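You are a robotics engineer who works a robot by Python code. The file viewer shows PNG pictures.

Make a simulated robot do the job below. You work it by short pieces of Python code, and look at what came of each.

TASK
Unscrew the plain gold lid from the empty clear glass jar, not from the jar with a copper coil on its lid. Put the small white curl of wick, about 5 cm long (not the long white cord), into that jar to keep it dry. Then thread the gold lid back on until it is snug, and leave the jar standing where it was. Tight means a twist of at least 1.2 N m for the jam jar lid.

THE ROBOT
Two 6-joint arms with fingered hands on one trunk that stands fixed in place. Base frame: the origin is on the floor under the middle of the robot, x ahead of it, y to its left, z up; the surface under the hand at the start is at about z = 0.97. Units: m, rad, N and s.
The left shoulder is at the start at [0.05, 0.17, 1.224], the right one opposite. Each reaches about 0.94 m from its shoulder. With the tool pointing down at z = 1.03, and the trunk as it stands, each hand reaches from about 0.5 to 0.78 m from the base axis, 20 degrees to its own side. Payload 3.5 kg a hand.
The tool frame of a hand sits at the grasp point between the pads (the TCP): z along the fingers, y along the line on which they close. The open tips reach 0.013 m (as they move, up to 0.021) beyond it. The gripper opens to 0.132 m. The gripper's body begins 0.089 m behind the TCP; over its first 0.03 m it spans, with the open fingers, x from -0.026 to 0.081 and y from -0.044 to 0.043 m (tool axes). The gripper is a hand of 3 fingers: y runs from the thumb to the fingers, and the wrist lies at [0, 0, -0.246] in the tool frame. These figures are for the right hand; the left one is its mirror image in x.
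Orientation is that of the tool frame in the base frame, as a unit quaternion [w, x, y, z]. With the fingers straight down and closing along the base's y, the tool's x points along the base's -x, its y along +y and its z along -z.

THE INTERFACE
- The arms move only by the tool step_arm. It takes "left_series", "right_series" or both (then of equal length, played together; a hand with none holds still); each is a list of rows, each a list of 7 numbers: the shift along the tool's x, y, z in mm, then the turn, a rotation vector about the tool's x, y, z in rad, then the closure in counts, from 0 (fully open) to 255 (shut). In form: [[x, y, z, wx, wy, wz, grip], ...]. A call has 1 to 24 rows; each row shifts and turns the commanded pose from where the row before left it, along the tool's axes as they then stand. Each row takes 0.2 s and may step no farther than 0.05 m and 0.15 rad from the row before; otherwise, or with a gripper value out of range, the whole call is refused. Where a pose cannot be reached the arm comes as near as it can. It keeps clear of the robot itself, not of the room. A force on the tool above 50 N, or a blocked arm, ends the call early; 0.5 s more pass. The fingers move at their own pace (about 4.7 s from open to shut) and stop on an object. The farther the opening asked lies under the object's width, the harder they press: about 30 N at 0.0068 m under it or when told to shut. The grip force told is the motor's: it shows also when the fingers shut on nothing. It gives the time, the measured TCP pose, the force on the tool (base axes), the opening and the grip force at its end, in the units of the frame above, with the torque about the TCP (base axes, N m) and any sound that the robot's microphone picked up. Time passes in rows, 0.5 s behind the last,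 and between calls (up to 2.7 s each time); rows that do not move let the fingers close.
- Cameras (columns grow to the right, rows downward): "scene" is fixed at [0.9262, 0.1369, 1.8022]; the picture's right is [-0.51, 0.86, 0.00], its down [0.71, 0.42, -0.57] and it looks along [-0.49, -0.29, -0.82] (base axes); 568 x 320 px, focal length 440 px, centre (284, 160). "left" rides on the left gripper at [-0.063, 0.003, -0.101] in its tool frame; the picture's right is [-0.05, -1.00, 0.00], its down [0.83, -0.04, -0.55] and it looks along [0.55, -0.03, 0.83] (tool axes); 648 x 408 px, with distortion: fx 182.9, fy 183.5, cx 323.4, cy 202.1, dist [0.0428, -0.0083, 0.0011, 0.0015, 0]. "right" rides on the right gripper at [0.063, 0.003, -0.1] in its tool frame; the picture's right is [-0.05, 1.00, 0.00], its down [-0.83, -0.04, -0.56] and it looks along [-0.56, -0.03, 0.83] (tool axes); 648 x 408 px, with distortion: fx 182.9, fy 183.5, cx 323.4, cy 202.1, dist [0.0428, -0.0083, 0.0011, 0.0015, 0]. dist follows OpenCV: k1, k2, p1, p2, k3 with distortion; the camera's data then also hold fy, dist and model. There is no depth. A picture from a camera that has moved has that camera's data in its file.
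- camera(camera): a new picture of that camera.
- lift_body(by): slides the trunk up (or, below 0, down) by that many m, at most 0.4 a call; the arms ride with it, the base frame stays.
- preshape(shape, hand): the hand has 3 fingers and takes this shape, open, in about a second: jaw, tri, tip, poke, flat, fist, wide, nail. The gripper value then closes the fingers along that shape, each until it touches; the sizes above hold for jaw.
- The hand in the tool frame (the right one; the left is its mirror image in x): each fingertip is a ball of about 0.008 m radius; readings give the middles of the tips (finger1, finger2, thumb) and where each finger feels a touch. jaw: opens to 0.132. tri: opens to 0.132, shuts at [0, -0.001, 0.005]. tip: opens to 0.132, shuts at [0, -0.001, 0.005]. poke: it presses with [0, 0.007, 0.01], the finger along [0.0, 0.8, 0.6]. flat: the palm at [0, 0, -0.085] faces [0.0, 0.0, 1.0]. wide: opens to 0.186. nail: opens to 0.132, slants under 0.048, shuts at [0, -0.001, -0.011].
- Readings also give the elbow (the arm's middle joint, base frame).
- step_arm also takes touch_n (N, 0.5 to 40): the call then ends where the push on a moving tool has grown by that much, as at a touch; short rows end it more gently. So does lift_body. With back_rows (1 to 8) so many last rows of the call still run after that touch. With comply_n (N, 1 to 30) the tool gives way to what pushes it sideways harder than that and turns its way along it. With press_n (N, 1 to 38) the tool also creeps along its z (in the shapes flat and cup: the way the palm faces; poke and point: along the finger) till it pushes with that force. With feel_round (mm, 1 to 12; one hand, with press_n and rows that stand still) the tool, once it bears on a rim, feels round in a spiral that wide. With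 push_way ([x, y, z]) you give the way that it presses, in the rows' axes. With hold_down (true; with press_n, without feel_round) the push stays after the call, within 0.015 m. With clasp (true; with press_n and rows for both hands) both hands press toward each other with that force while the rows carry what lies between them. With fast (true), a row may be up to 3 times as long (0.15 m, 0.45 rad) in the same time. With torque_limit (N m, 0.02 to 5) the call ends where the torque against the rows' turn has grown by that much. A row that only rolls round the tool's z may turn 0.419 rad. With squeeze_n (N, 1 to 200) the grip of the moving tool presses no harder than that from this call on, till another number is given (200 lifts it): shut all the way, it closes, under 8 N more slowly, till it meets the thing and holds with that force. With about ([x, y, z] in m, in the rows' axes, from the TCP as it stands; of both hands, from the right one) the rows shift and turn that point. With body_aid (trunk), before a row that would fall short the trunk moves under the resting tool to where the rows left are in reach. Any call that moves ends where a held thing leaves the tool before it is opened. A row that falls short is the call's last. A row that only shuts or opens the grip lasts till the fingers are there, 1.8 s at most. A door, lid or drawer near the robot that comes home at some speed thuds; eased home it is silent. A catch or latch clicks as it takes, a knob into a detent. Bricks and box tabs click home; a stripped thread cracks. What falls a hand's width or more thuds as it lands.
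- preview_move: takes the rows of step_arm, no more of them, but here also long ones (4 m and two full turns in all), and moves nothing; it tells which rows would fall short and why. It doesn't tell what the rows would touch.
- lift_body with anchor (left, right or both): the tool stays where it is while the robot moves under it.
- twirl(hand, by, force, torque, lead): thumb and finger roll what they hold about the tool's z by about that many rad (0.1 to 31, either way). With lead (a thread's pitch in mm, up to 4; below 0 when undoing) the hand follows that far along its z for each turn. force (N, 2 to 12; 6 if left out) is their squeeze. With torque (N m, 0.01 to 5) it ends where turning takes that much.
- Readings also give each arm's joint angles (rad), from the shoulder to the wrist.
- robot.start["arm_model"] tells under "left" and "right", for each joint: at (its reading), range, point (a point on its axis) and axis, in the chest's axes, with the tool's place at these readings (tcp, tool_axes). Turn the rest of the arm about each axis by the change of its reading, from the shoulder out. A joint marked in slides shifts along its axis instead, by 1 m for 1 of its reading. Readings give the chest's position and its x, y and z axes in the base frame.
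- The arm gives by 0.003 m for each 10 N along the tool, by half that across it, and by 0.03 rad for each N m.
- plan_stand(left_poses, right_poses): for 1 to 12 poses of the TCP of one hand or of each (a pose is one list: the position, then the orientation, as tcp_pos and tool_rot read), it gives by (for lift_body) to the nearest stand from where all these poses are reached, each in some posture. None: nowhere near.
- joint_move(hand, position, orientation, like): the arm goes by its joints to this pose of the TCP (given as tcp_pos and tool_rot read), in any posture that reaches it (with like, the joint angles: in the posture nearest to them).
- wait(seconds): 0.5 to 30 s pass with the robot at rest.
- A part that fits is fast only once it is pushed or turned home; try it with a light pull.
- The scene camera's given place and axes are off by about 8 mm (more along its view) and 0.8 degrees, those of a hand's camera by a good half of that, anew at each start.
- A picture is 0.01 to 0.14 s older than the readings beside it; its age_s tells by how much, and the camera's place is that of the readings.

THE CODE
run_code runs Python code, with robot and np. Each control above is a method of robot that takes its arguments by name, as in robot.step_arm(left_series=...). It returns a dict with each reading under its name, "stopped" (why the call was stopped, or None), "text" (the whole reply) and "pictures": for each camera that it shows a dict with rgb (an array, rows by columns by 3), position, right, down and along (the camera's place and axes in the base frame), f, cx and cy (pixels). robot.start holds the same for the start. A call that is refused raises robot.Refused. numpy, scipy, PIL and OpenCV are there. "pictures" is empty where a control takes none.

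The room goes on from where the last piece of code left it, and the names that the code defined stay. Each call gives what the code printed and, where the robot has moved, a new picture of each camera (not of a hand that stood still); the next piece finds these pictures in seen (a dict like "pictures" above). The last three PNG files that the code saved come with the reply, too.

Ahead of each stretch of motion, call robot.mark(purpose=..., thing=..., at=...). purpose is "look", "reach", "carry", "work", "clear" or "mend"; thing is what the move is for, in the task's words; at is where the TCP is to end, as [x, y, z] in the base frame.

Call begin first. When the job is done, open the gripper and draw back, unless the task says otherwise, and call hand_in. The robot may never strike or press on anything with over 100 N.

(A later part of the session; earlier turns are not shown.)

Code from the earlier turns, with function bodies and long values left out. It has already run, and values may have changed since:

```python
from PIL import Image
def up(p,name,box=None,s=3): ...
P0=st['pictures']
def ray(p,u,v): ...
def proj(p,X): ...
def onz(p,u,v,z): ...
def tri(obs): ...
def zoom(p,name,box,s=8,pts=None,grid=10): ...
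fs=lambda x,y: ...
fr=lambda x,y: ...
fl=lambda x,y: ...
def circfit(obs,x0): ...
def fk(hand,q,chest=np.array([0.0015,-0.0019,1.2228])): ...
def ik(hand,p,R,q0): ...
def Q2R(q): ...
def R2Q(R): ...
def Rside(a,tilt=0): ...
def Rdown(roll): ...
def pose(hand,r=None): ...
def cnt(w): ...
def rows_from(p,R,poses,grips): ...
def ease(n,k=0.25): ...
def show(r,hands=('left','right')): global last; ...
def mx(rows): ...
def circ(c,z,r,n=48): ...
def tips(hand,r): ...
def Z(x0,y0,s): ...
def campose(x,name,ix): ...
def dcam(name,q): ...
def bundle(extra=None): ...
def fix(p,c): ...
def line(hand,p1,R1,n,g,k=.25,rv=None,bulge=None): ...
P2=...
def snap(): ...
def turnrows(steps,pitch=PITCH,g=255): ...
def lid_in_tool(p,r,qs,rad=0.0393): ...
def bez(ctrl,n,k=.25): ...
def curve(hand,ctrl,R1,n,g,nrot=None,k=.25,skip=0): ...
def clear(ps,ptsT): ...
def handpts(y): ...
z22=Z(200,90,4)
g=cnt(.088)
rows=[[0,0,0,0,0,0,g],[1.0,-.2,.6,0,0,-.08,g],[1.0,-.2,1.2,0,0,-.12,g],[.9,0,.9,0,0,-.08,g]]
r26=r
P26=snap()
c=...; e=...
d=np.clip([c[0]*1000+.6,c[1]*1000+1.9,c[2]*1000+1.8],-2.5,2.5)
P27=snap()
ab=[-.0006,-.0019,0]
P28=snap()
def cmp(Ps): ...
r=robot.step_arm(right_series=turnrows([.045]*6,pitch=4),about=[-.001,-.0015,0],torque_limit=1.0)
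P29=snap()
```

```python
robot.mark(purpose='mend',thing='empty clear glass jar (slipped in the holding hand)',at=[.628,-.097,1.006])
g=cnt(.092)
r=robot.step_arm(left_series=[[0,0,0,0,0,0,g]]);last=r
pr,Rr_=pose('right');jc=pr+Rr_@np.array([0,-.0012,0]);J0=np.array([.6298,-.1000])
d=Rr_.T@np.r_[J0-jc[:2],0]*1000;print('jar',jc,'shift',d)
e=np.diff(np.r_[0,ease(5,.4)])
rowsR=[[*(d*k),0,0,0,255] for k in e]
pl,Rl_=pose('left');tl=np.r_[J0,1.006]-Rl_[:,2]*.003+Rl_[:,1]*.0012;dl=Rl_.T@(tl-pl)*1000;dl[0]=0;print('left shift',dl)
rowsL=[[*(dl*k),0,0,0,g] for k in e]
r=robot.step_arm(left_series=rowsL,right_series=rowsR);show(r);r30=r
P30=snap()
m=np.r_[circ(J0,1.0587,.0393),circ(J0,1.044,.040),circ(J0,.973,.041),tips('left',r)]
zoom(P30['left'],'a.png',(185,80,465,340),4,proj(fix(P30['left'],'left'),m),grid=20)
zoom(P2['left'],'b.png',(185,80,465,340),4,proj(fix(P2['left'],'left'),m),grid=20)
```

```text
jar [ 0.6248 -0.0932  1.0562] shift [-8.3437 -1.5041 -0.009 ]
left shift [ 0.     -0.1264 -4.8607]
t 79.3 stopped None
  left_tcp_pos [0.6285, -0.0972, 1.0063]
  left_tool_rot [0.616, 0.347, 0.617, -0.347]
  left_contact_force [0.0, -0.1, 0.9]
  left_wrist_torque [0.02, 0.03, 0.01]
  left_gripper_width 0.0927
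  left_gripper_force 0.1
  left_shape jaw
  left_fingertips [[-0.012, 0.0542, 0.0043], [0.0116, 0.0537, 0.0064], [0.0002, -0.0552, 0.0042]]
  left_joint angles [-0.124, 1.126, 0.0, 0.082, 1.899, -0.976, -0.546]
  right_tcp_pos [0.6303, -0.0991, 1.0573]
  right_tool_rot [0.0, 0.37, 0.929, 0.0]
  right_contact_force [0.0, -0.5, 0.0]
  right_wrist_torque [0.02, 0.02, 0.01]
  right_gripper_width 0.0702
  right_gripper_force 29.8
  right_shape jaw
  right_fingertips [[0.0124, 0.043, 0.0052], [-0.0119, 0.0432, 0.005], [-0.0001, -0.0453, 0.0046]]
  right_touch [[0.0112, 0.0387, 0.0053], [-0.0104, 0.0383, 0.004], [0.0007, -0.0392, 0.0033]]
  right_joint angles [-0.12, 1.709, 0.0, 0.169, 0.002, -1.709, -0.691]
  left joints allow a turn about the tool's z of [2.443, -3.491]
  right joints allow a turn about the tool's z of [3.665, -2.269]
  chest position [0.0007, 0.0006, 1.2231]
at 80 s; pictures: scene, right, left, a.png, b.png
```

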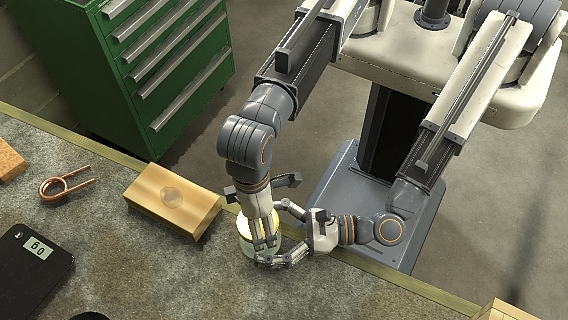

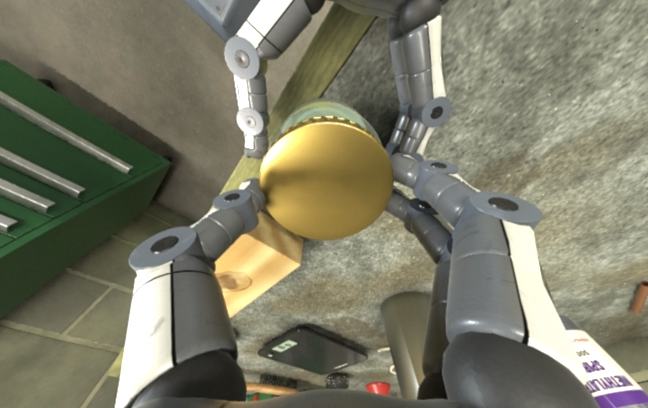

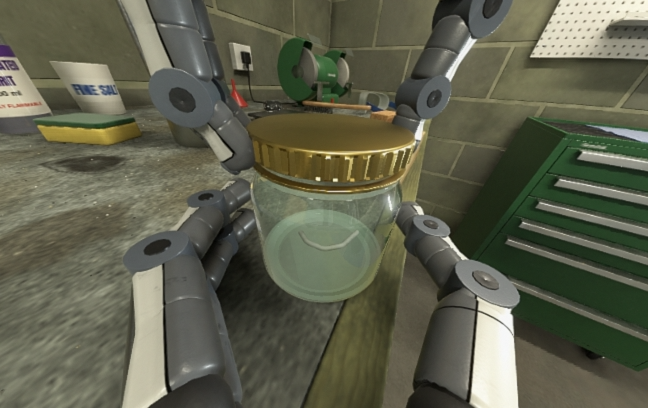

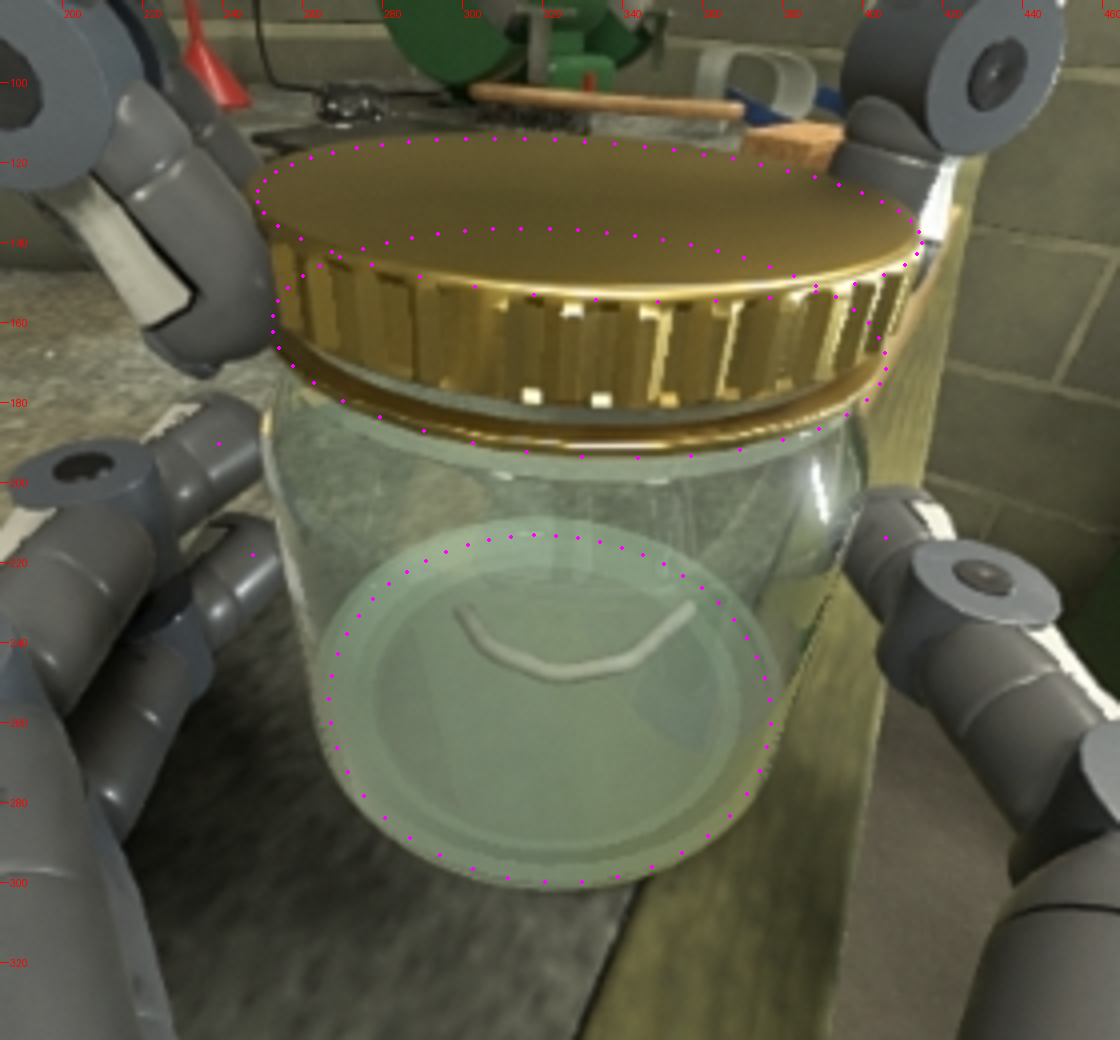

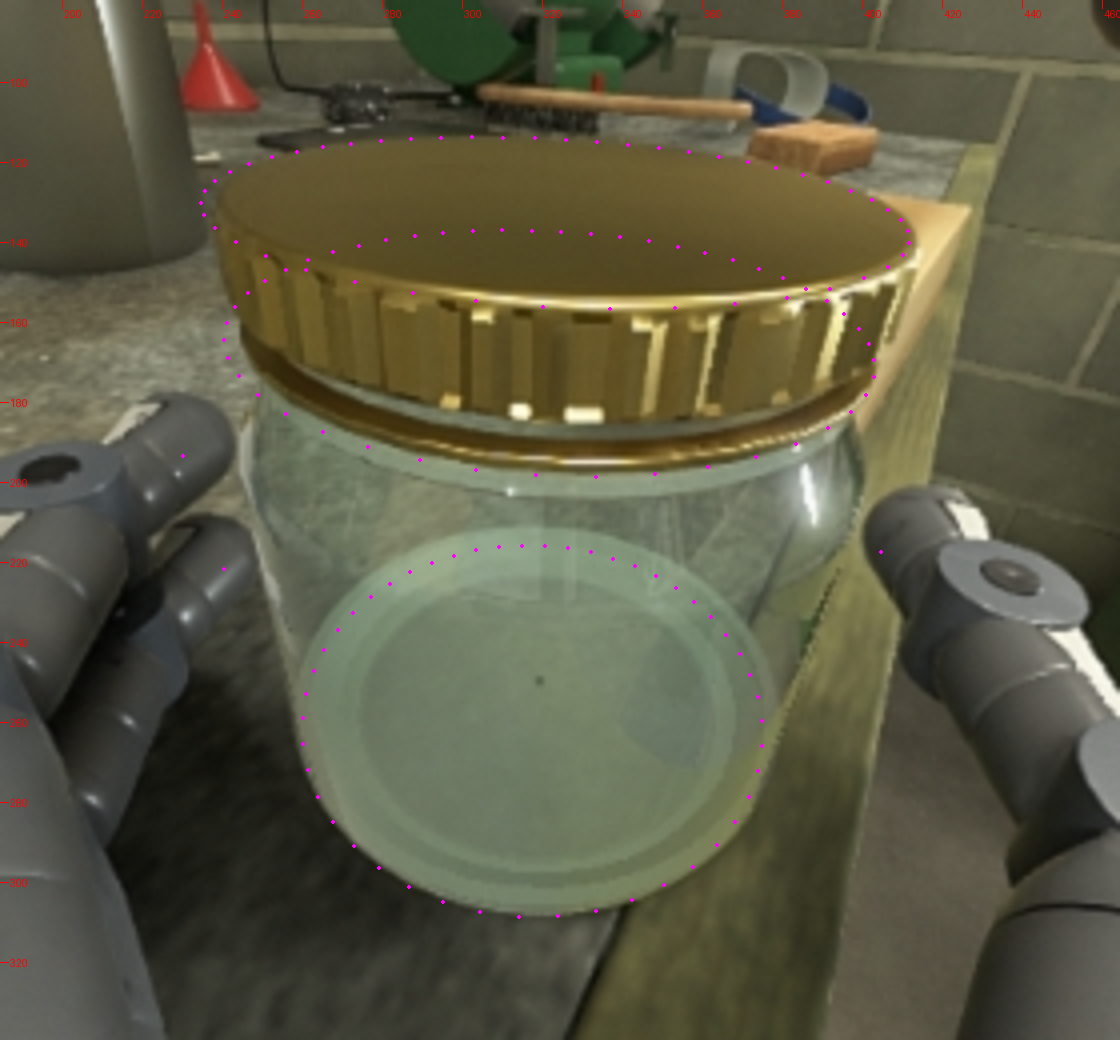

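```python
r=robot.step_arm(left_series=[[0,0,0,0,0,0,255]]*2);show(r);r31=r
P31=snap()
robot.mark(purpose='work',thing='gold lid (tighten)',at=[.63,-.099,1.057])
r=robot.step_arm(right_series=turnrows([.04]*3+[.025]*5,pitch=8),about=[0,-.0012,0],torque_limit=2.0);show(r);r32=r
P32=snap();cmp([P31,P32])
```

```text
t 81.3 stopped None
  left_tcp_pos [0.6284, -0.0973, 1.0062]
  left_tool_rot [0.615, 0.346, 0.617, -0.347]
  left_contact_force [0.0, 0.1, -0.5]
  left_mean force [0.33, 0.53, 0.16]
  left_wrist_torque [0.03, 0.0, -0.01]
  left_gripper_width 0.0754
  left_gripper_force 30.3
  left_shape jaw
  left_fingertips [[-0.0118, 0.0455, 0.0055], [0.0128, 0.046, 0.0052], [0.0003, -0.047, 0.0037]]
  left_touch [[-0.0113, 0.0412, 0.0044], [0.0108, 0.0405, 0.0044], [-0.0003, -0.0412, 0.0038]]
  left_joint angles [-0.124, 1.126, 0.0, 0.082, 1.899, -0.976, -0.545]
  right_tcp_pos [0.6302, -0.0989, 1.0574]
  right_tool_rot [0.0, 0.37, 0.929, 0.0]
  right_contact_force [-0.1, 0.3, 0.2]
  right_mean force [-0.37, -0.37, 0.06]
  right_wrist_torque [0.0, 0.04, 0.02]
  right_gripper_width 0.0702
  right_gripper_force 29.9
  right_shape jaw
  right_fingertips [[0.0124, 0.043, 0.0052], [-0.0119, 0.0432, 0.005], [-0.0001, -0.0453, 0.0046]]
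  right_touch [[0.0113, 0.0375, 0.0044], [-0.0103, 0.0379, 0.0044], [0.0008, -0.0395, 0.0042]]
  right_joint angles [-0.122, 1.709, 0.0, 0.169, 0.0, -1.709, -0.691]
  left joints allow a turn about the tool's z of [2.443, -3.491]
  chest position [0.0007, 0.0005, 1.2232]
t 84.7 stopped None
  left_tcp_pos [0.6273, -0.0972, 1.0062]
  left_tool_rot [0.609, 0.359, 0.609, -0.359]
  left_contact_force [-0.7, 0.8, 0.8]
  left_wrist_torque [0.02, -0.08, -1.37]
  left_gripper_width 0.075
  left_gripper_force 29.9
  left_shape jaw
  left_fingertips [[-0.0124, 0.0465, 0.0062], [0.0119, 0.0476, 0.006], [0.0005, -0.0461, 0.0031]]
  left_touch [[-0.0122, 0.0424, 0.0054], [0.011, 0.0416, 0.005], [0.0001, -0.0409, 0.0037]]
  left_joint angles [-0.11, 1.131, 0.0, 0.089, 1.862, -1.019, -0.522]
  right_tcp_pos [0.6313, -0.0983, 1.0569]
  right_tool_rot [-0.003, 0.461, 0.888, 0.001]
  right_contact_force [1.1, -1.1, 0.3]
  right_wrist_torque [0.03, 0.01, 1.36]
  right_gripper_width 0.0703
  right_gripper_force 29.3
  right_shape jaw
  right_fingertips [[0.0124, 0.043, 0.0052], [-0.0119, 0.0432, 0.005], [-0.0001, -0.0453, 0.0046]]
  right_touch [[0.0095, 0.0387, 0.0055], [-0.01, 0.0387, 0.0044], [0.0011, -0.0398, 0.0041]]
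  right_joint angles [-0.12, 1.707, 0.0, 0.169, 0.003, -1.71, -0.492]
  right joints allow a turn about the tool's z of [3.316, -2.443]
  chest position [0.0005, 0.0006, 1.2232]
at 85 s; pictures: scene, right, left, a.png, b.png
```

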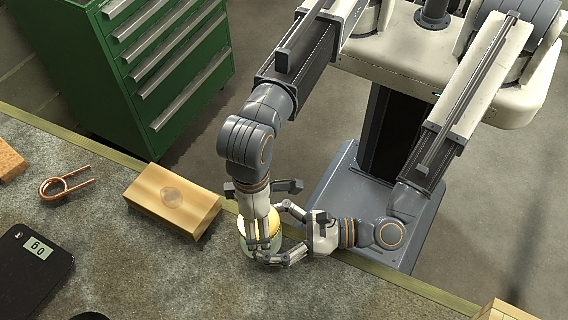

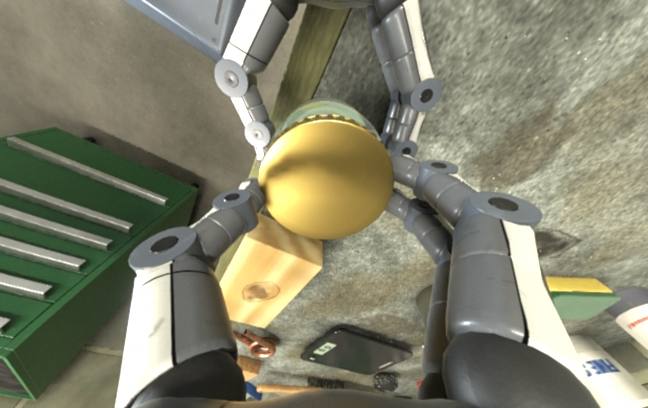

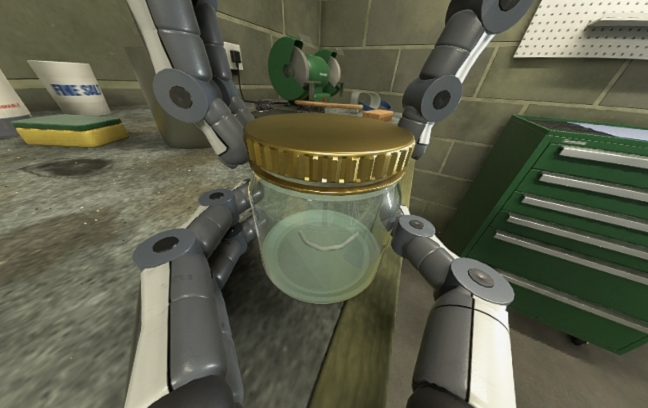

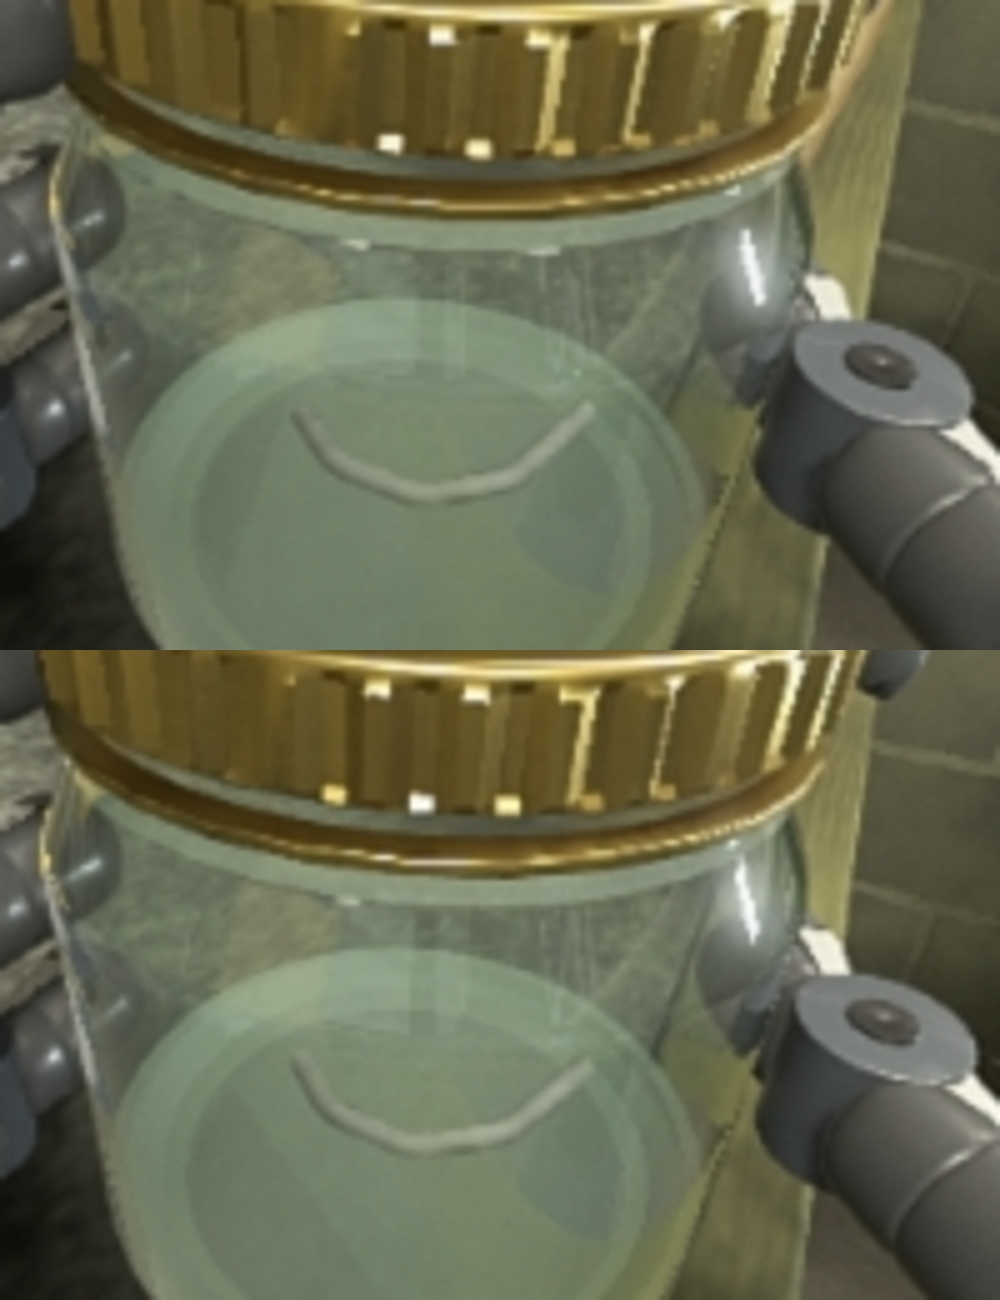

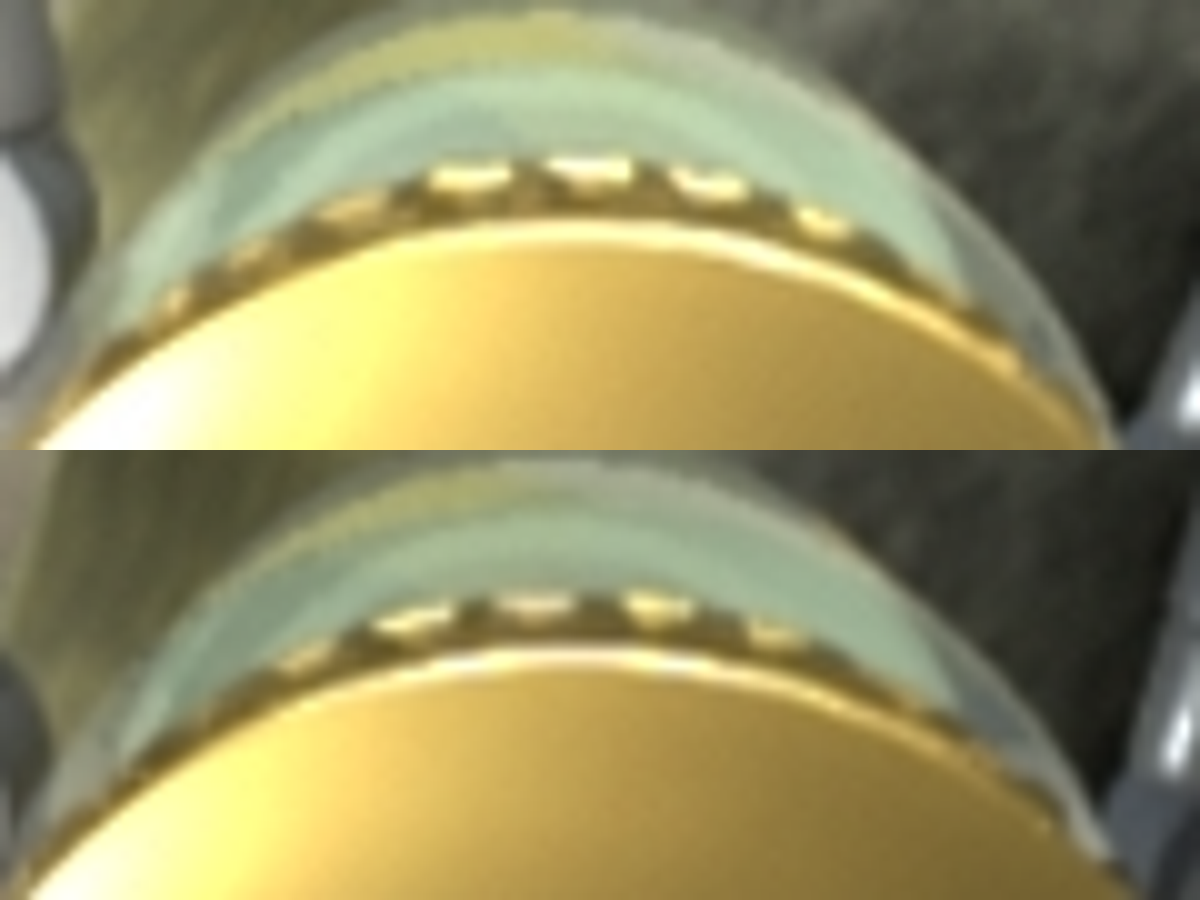

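```python
r=robot.step_arm(right_series=turnrows([.03]*4,pitch=5),about=[0.0005,-.0012,0],torque_limit=0.7);show(r);r33=r
P33=snap();cmp([P32,P33])
print([l for l in r['text'].split('\n') if 'sound' in l or 'crack' in l or 'heard' in l])
```

```text
t 85.7 stopped None
  left_tcp_pos [0.6271, -0.097, 1.0063]
  left_tool_rot [0.608, 0.36, 0.609, -0.361]
  left_contact_force [0.5, 2.1, 1.3]
  left_wrist_torque [-0.02, -0.03, -1.59]
  left_gripper_width 0.0746
  left_gripper_force 29.7
  left_shape jaw
  left_fingertips [[-0.0124, 0.0465, 0.0062], [0.0119, 0.0476, 0.006], [0.0005, -0.0461, 0.0031]]
  left_touch [[-0.012, 0.0418, 0.005], [0.0108, 0.0427, 0.0057], [0.0003, -0.0416, 0.003]]
  left_joint angles [-0.108, 1.133, 0.0, 0.089, 1.857, -1.026, -0.518]
  right_tcp_pos [0.6316, -0.0986, 1.0569]
  right_tool_rot [-0.002, 0.511, 0.859, -0.001]
  right_contact_force [-0.5, -2.7, 1.8]
  right_wrist_torque [-0.01, 0.01, 1.6]
  right_gripper_width 0.0704
  right_gripper_force 30.1
  right_shape jaw
  right_fingertips [[0.0124, 0.043, 0.0052], [-0.0119, 0.0432, 0.005], [-0.0001, -0.0453, 0.0046]]
  right_touch [[0.0103, 0.0393, 0.0044], [-0.0117, 0.0372, 0.0052], [0.0012, -0.0404, 0.0044]]
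  right_joint angles [-0.122, 1.707, 0.0, 0.171, 0.0, -1.71, -0.375]
  right joints allow a turn about the tool's z of [3.316, -2.618]
  chest position [0.0004, 0.0006, 1.2232]
[]
at 86 s; pictures: scene, right, left, a.png, b.png
```

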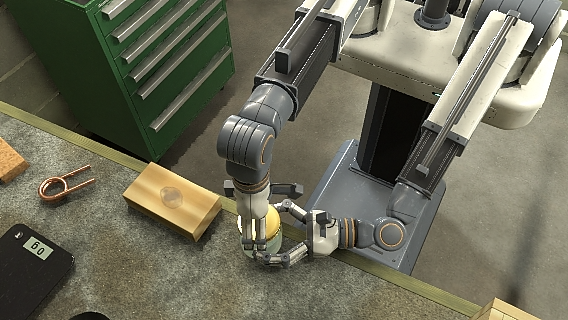

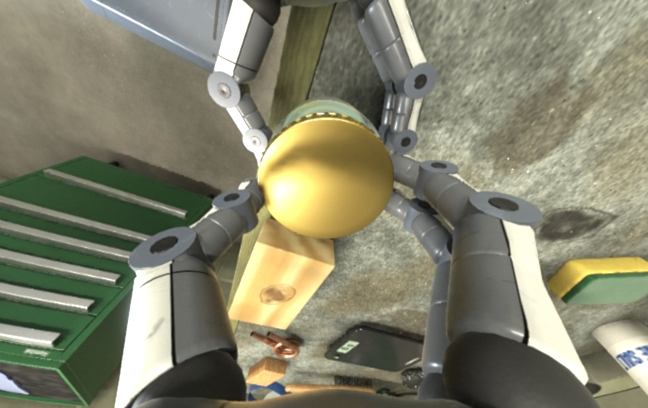

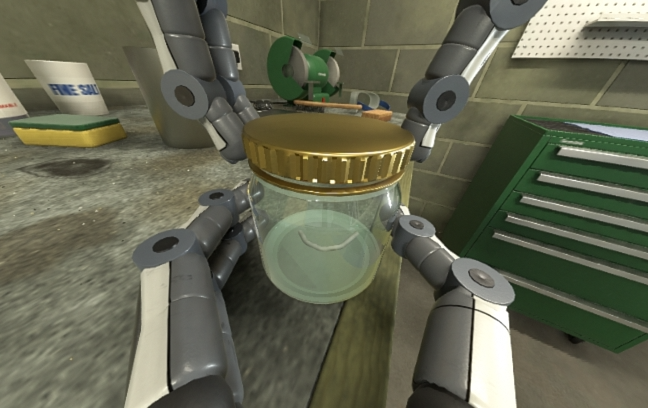

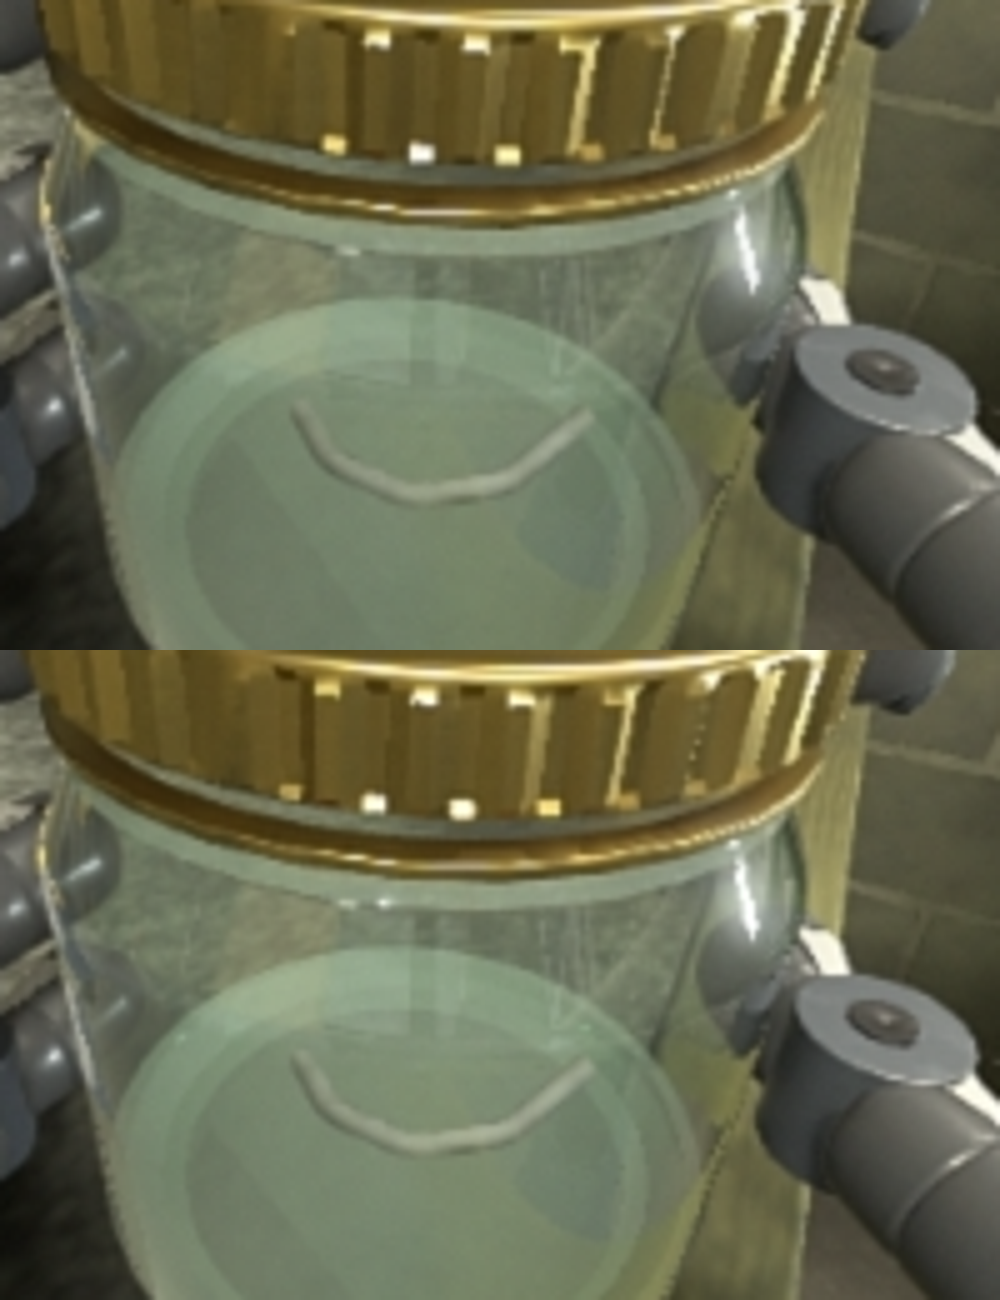

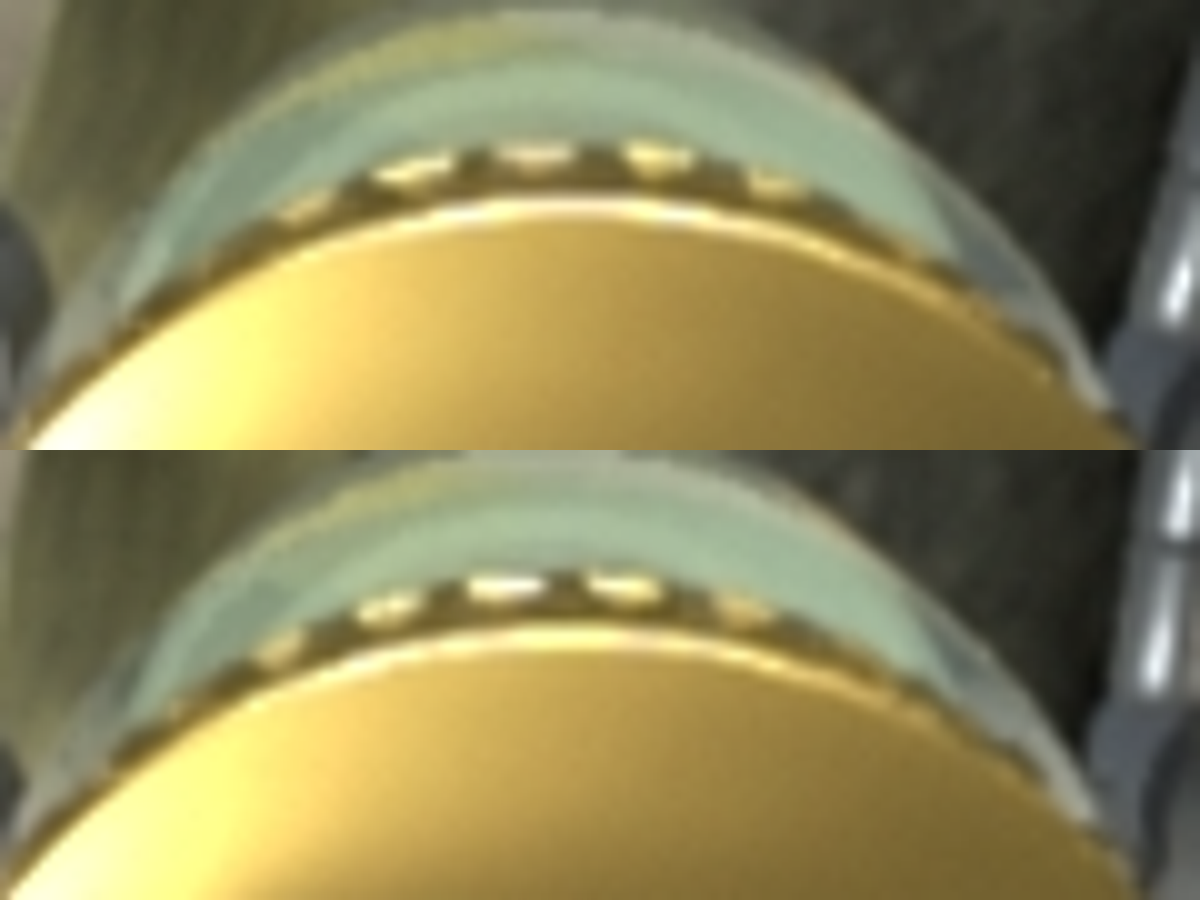

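```python
robot.mark(purpose='clear',thing='gold lid and glass jar',at=[.62,-.18,1.19])
r=robot.step_arm(right_series=[[0,0,0,0,0,0,cnt(.092)]]);last=r
n=14
p,R=pose('right');rowsR,_=curve('right',[p+[0,0,.09],[.62,-.18,1.19]],R,n,cnt(.115))
p,R=pose('left');rowsL,psL=curve('left',[p-R[:,2]*.07+[0,0,.003],[.592,.02,1.03]],R,n-4,0)
rowsL=[[0,0,0,0,0,0,0]]*4+rowsL
t=robot.preview_move(left_series=rowsL,right_series=rowsR)['text'];print(t,ik('left',*psL[-1],r['left_joint angles']))
if t.startswith('every row'):
    r=robot.step_arm(left_series=rowsL,right_series=rowsR);show(r)
    PE=snap()
    m=np.r_[circ(J0,1.0587,.0393),circ(J0,.973,.041)]
    zoom(PE['left'],'a.png',(240,90,440,240),6,proj(fix(PE['left'],'left'),m),grid=20)
    Image.fromarray(np.vstack([P0['scene']['rgb'],PE['scene']['rgb']])).resize((1136,1280),Image.LANCZOS).save('b.png')
```

```text
every row is in reach
left fingertips at the last pose, as now bent (base frame): [[0.634, 0.041, 1.041], [0.633, 0.041, 1.017], [0.552, -0.006, 1.029]]
right fingertips at the last pose, as now bent (base frame): [[0.663, -0.145, 1.185], [0.673, -0.167, 1.184], [0.57, -0.203, 1.187]] [ 0.1497  1.138   0.      0.0411  1.7409 -1.2125 -0.4608]
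t 90.3 stopped None
  left_tcp_pos [0.5892, 0.0212, 1.0299]
  left_tool_rot [0.616, 0.345, 0.618, -0.346]
  left_contact_force [-0.5, -0.3, -0.2]
  left_wrist_torque [0.0, -0.01, -0.01]
  left_gripper_width 0.1316
  left_gripper_force 0.0
  left_shape jaw
  left_fingertips [[-0.0117, 0.0734, 0.0053], [0.0123, 0.0744, 0.0051], [-0.0002, -0.0752, 0.004]]
  left_joint angles [0.15, 1.136, 0.0, 0.038, 1.745, -1.211, -0.466]
  right_tcp_pos [0.621, -0.179, 1.1897]
  right_tool_rot [-0.001, 0.532, 0.847, -0.002]
  right_contact_force [0.2, 0.1, 0.3]
  right_wrist_torque [-0.01, 0.01, 0.0]
  right_gripper_width 0.1145
  right_gripper_force 0.0
  right_shape jaw
  right_fingertips [[0.0119, 0.0657, 0.0059], [-0.0123, 0.0651, 0.0055], [0.0002, -0.0669, 0.0045]]
  right_joint angles [0.016, 1.93, 0.0, 0.188, 0.0, -1.934, -0.464]
  left joints allow a turn about the tool's z of [2.443, -3.491]
  right joints allow a turn about the tool's z of [3.316, -2.443]
  chest position [0.0006, 0.0006, 1.2232]
at 90 s; pictures: scene, right, left, a.png, b.png
```

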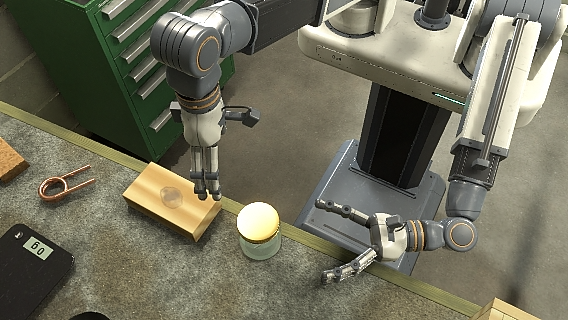

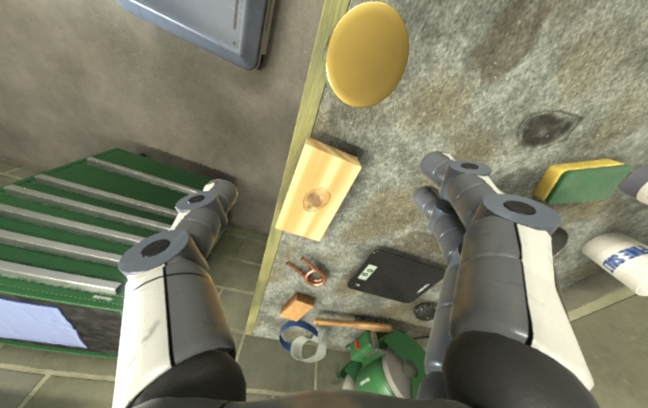

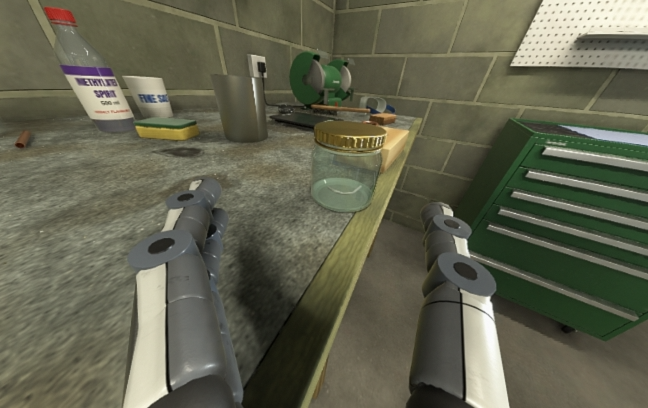

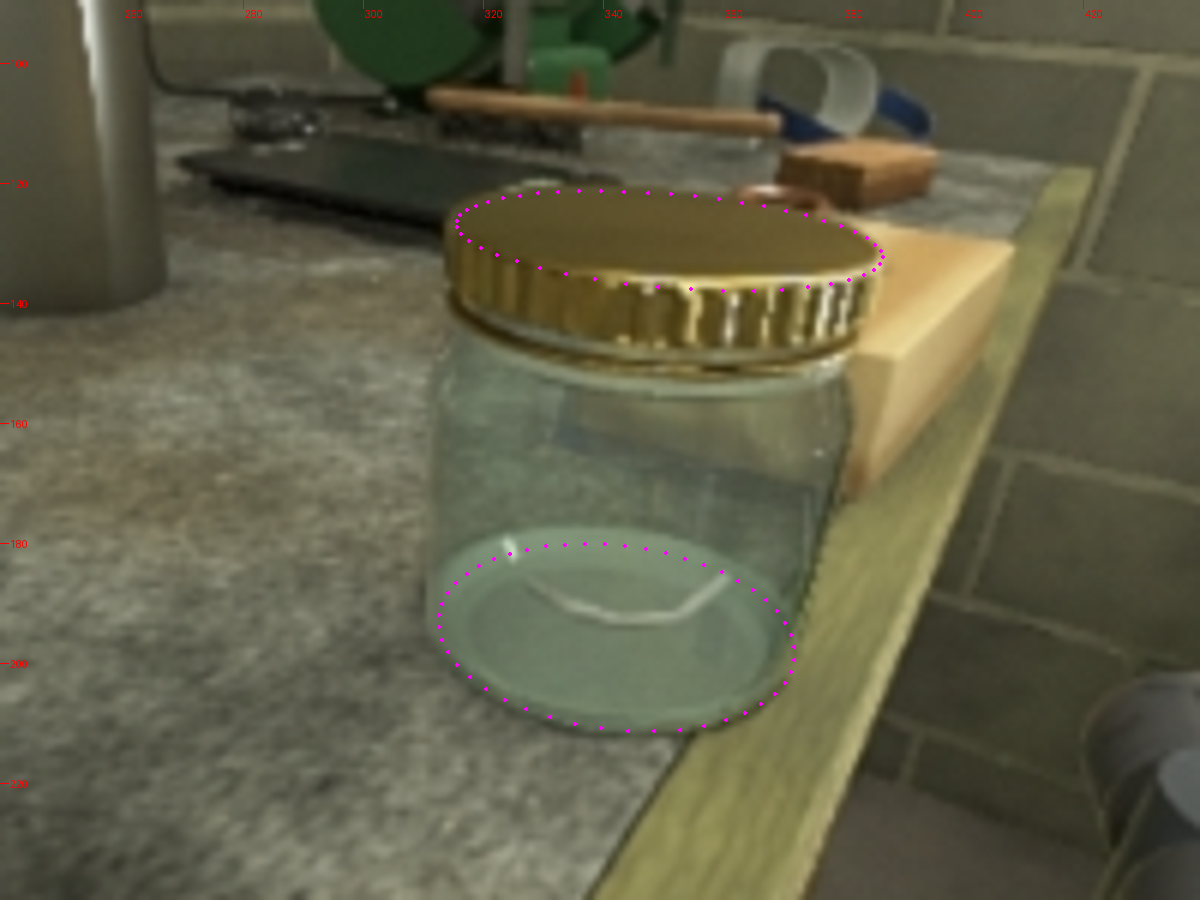

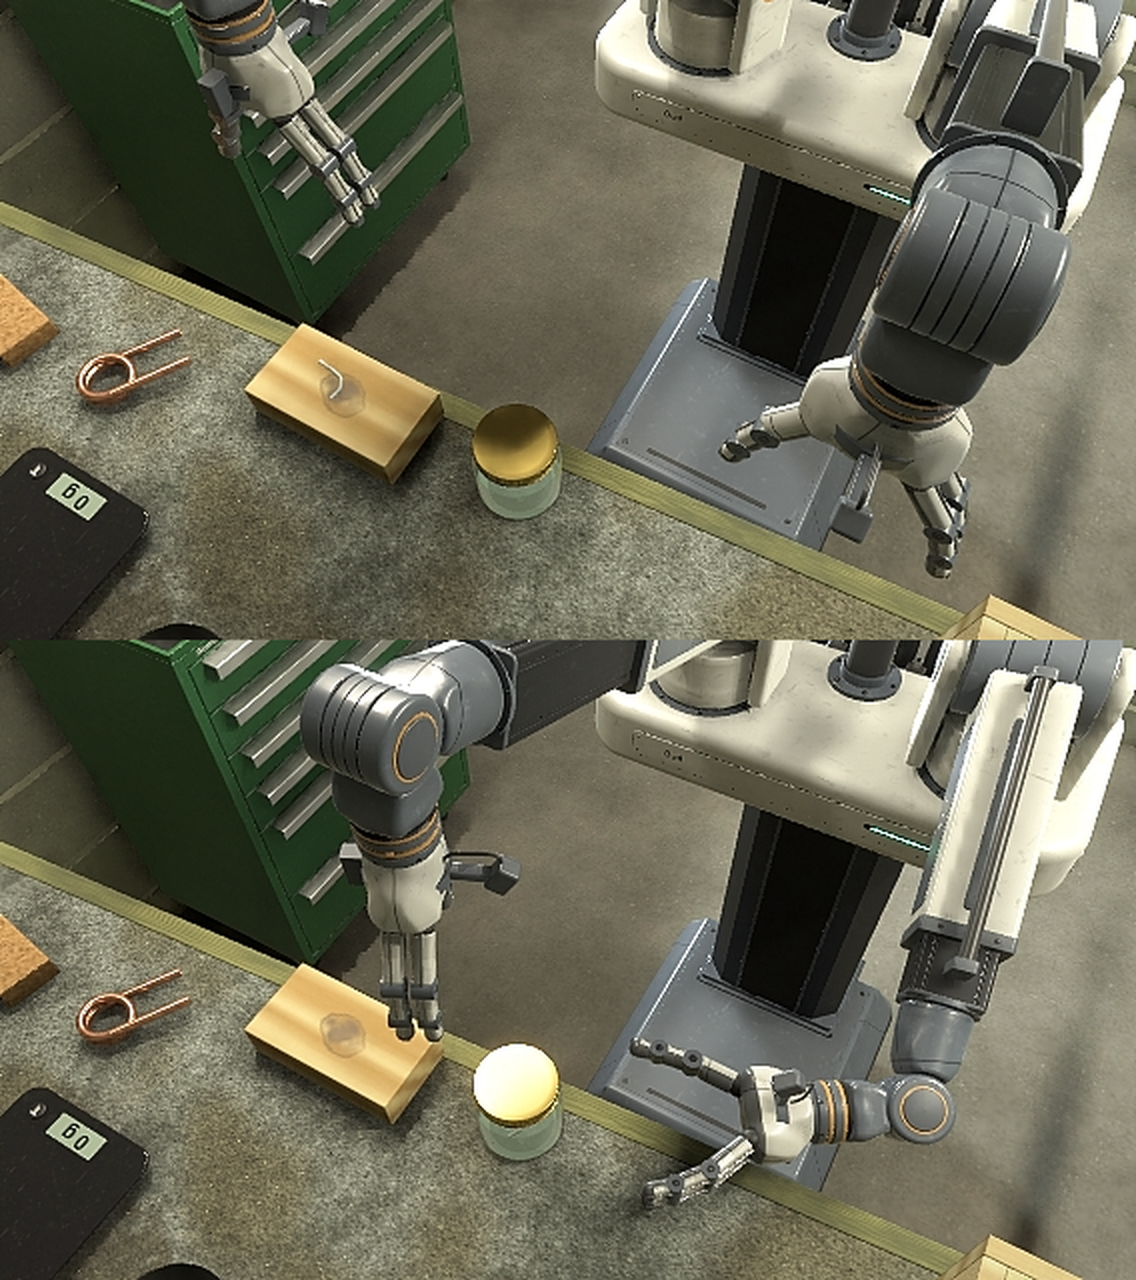

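Request:
hand_in()

```text
Handed in.
```

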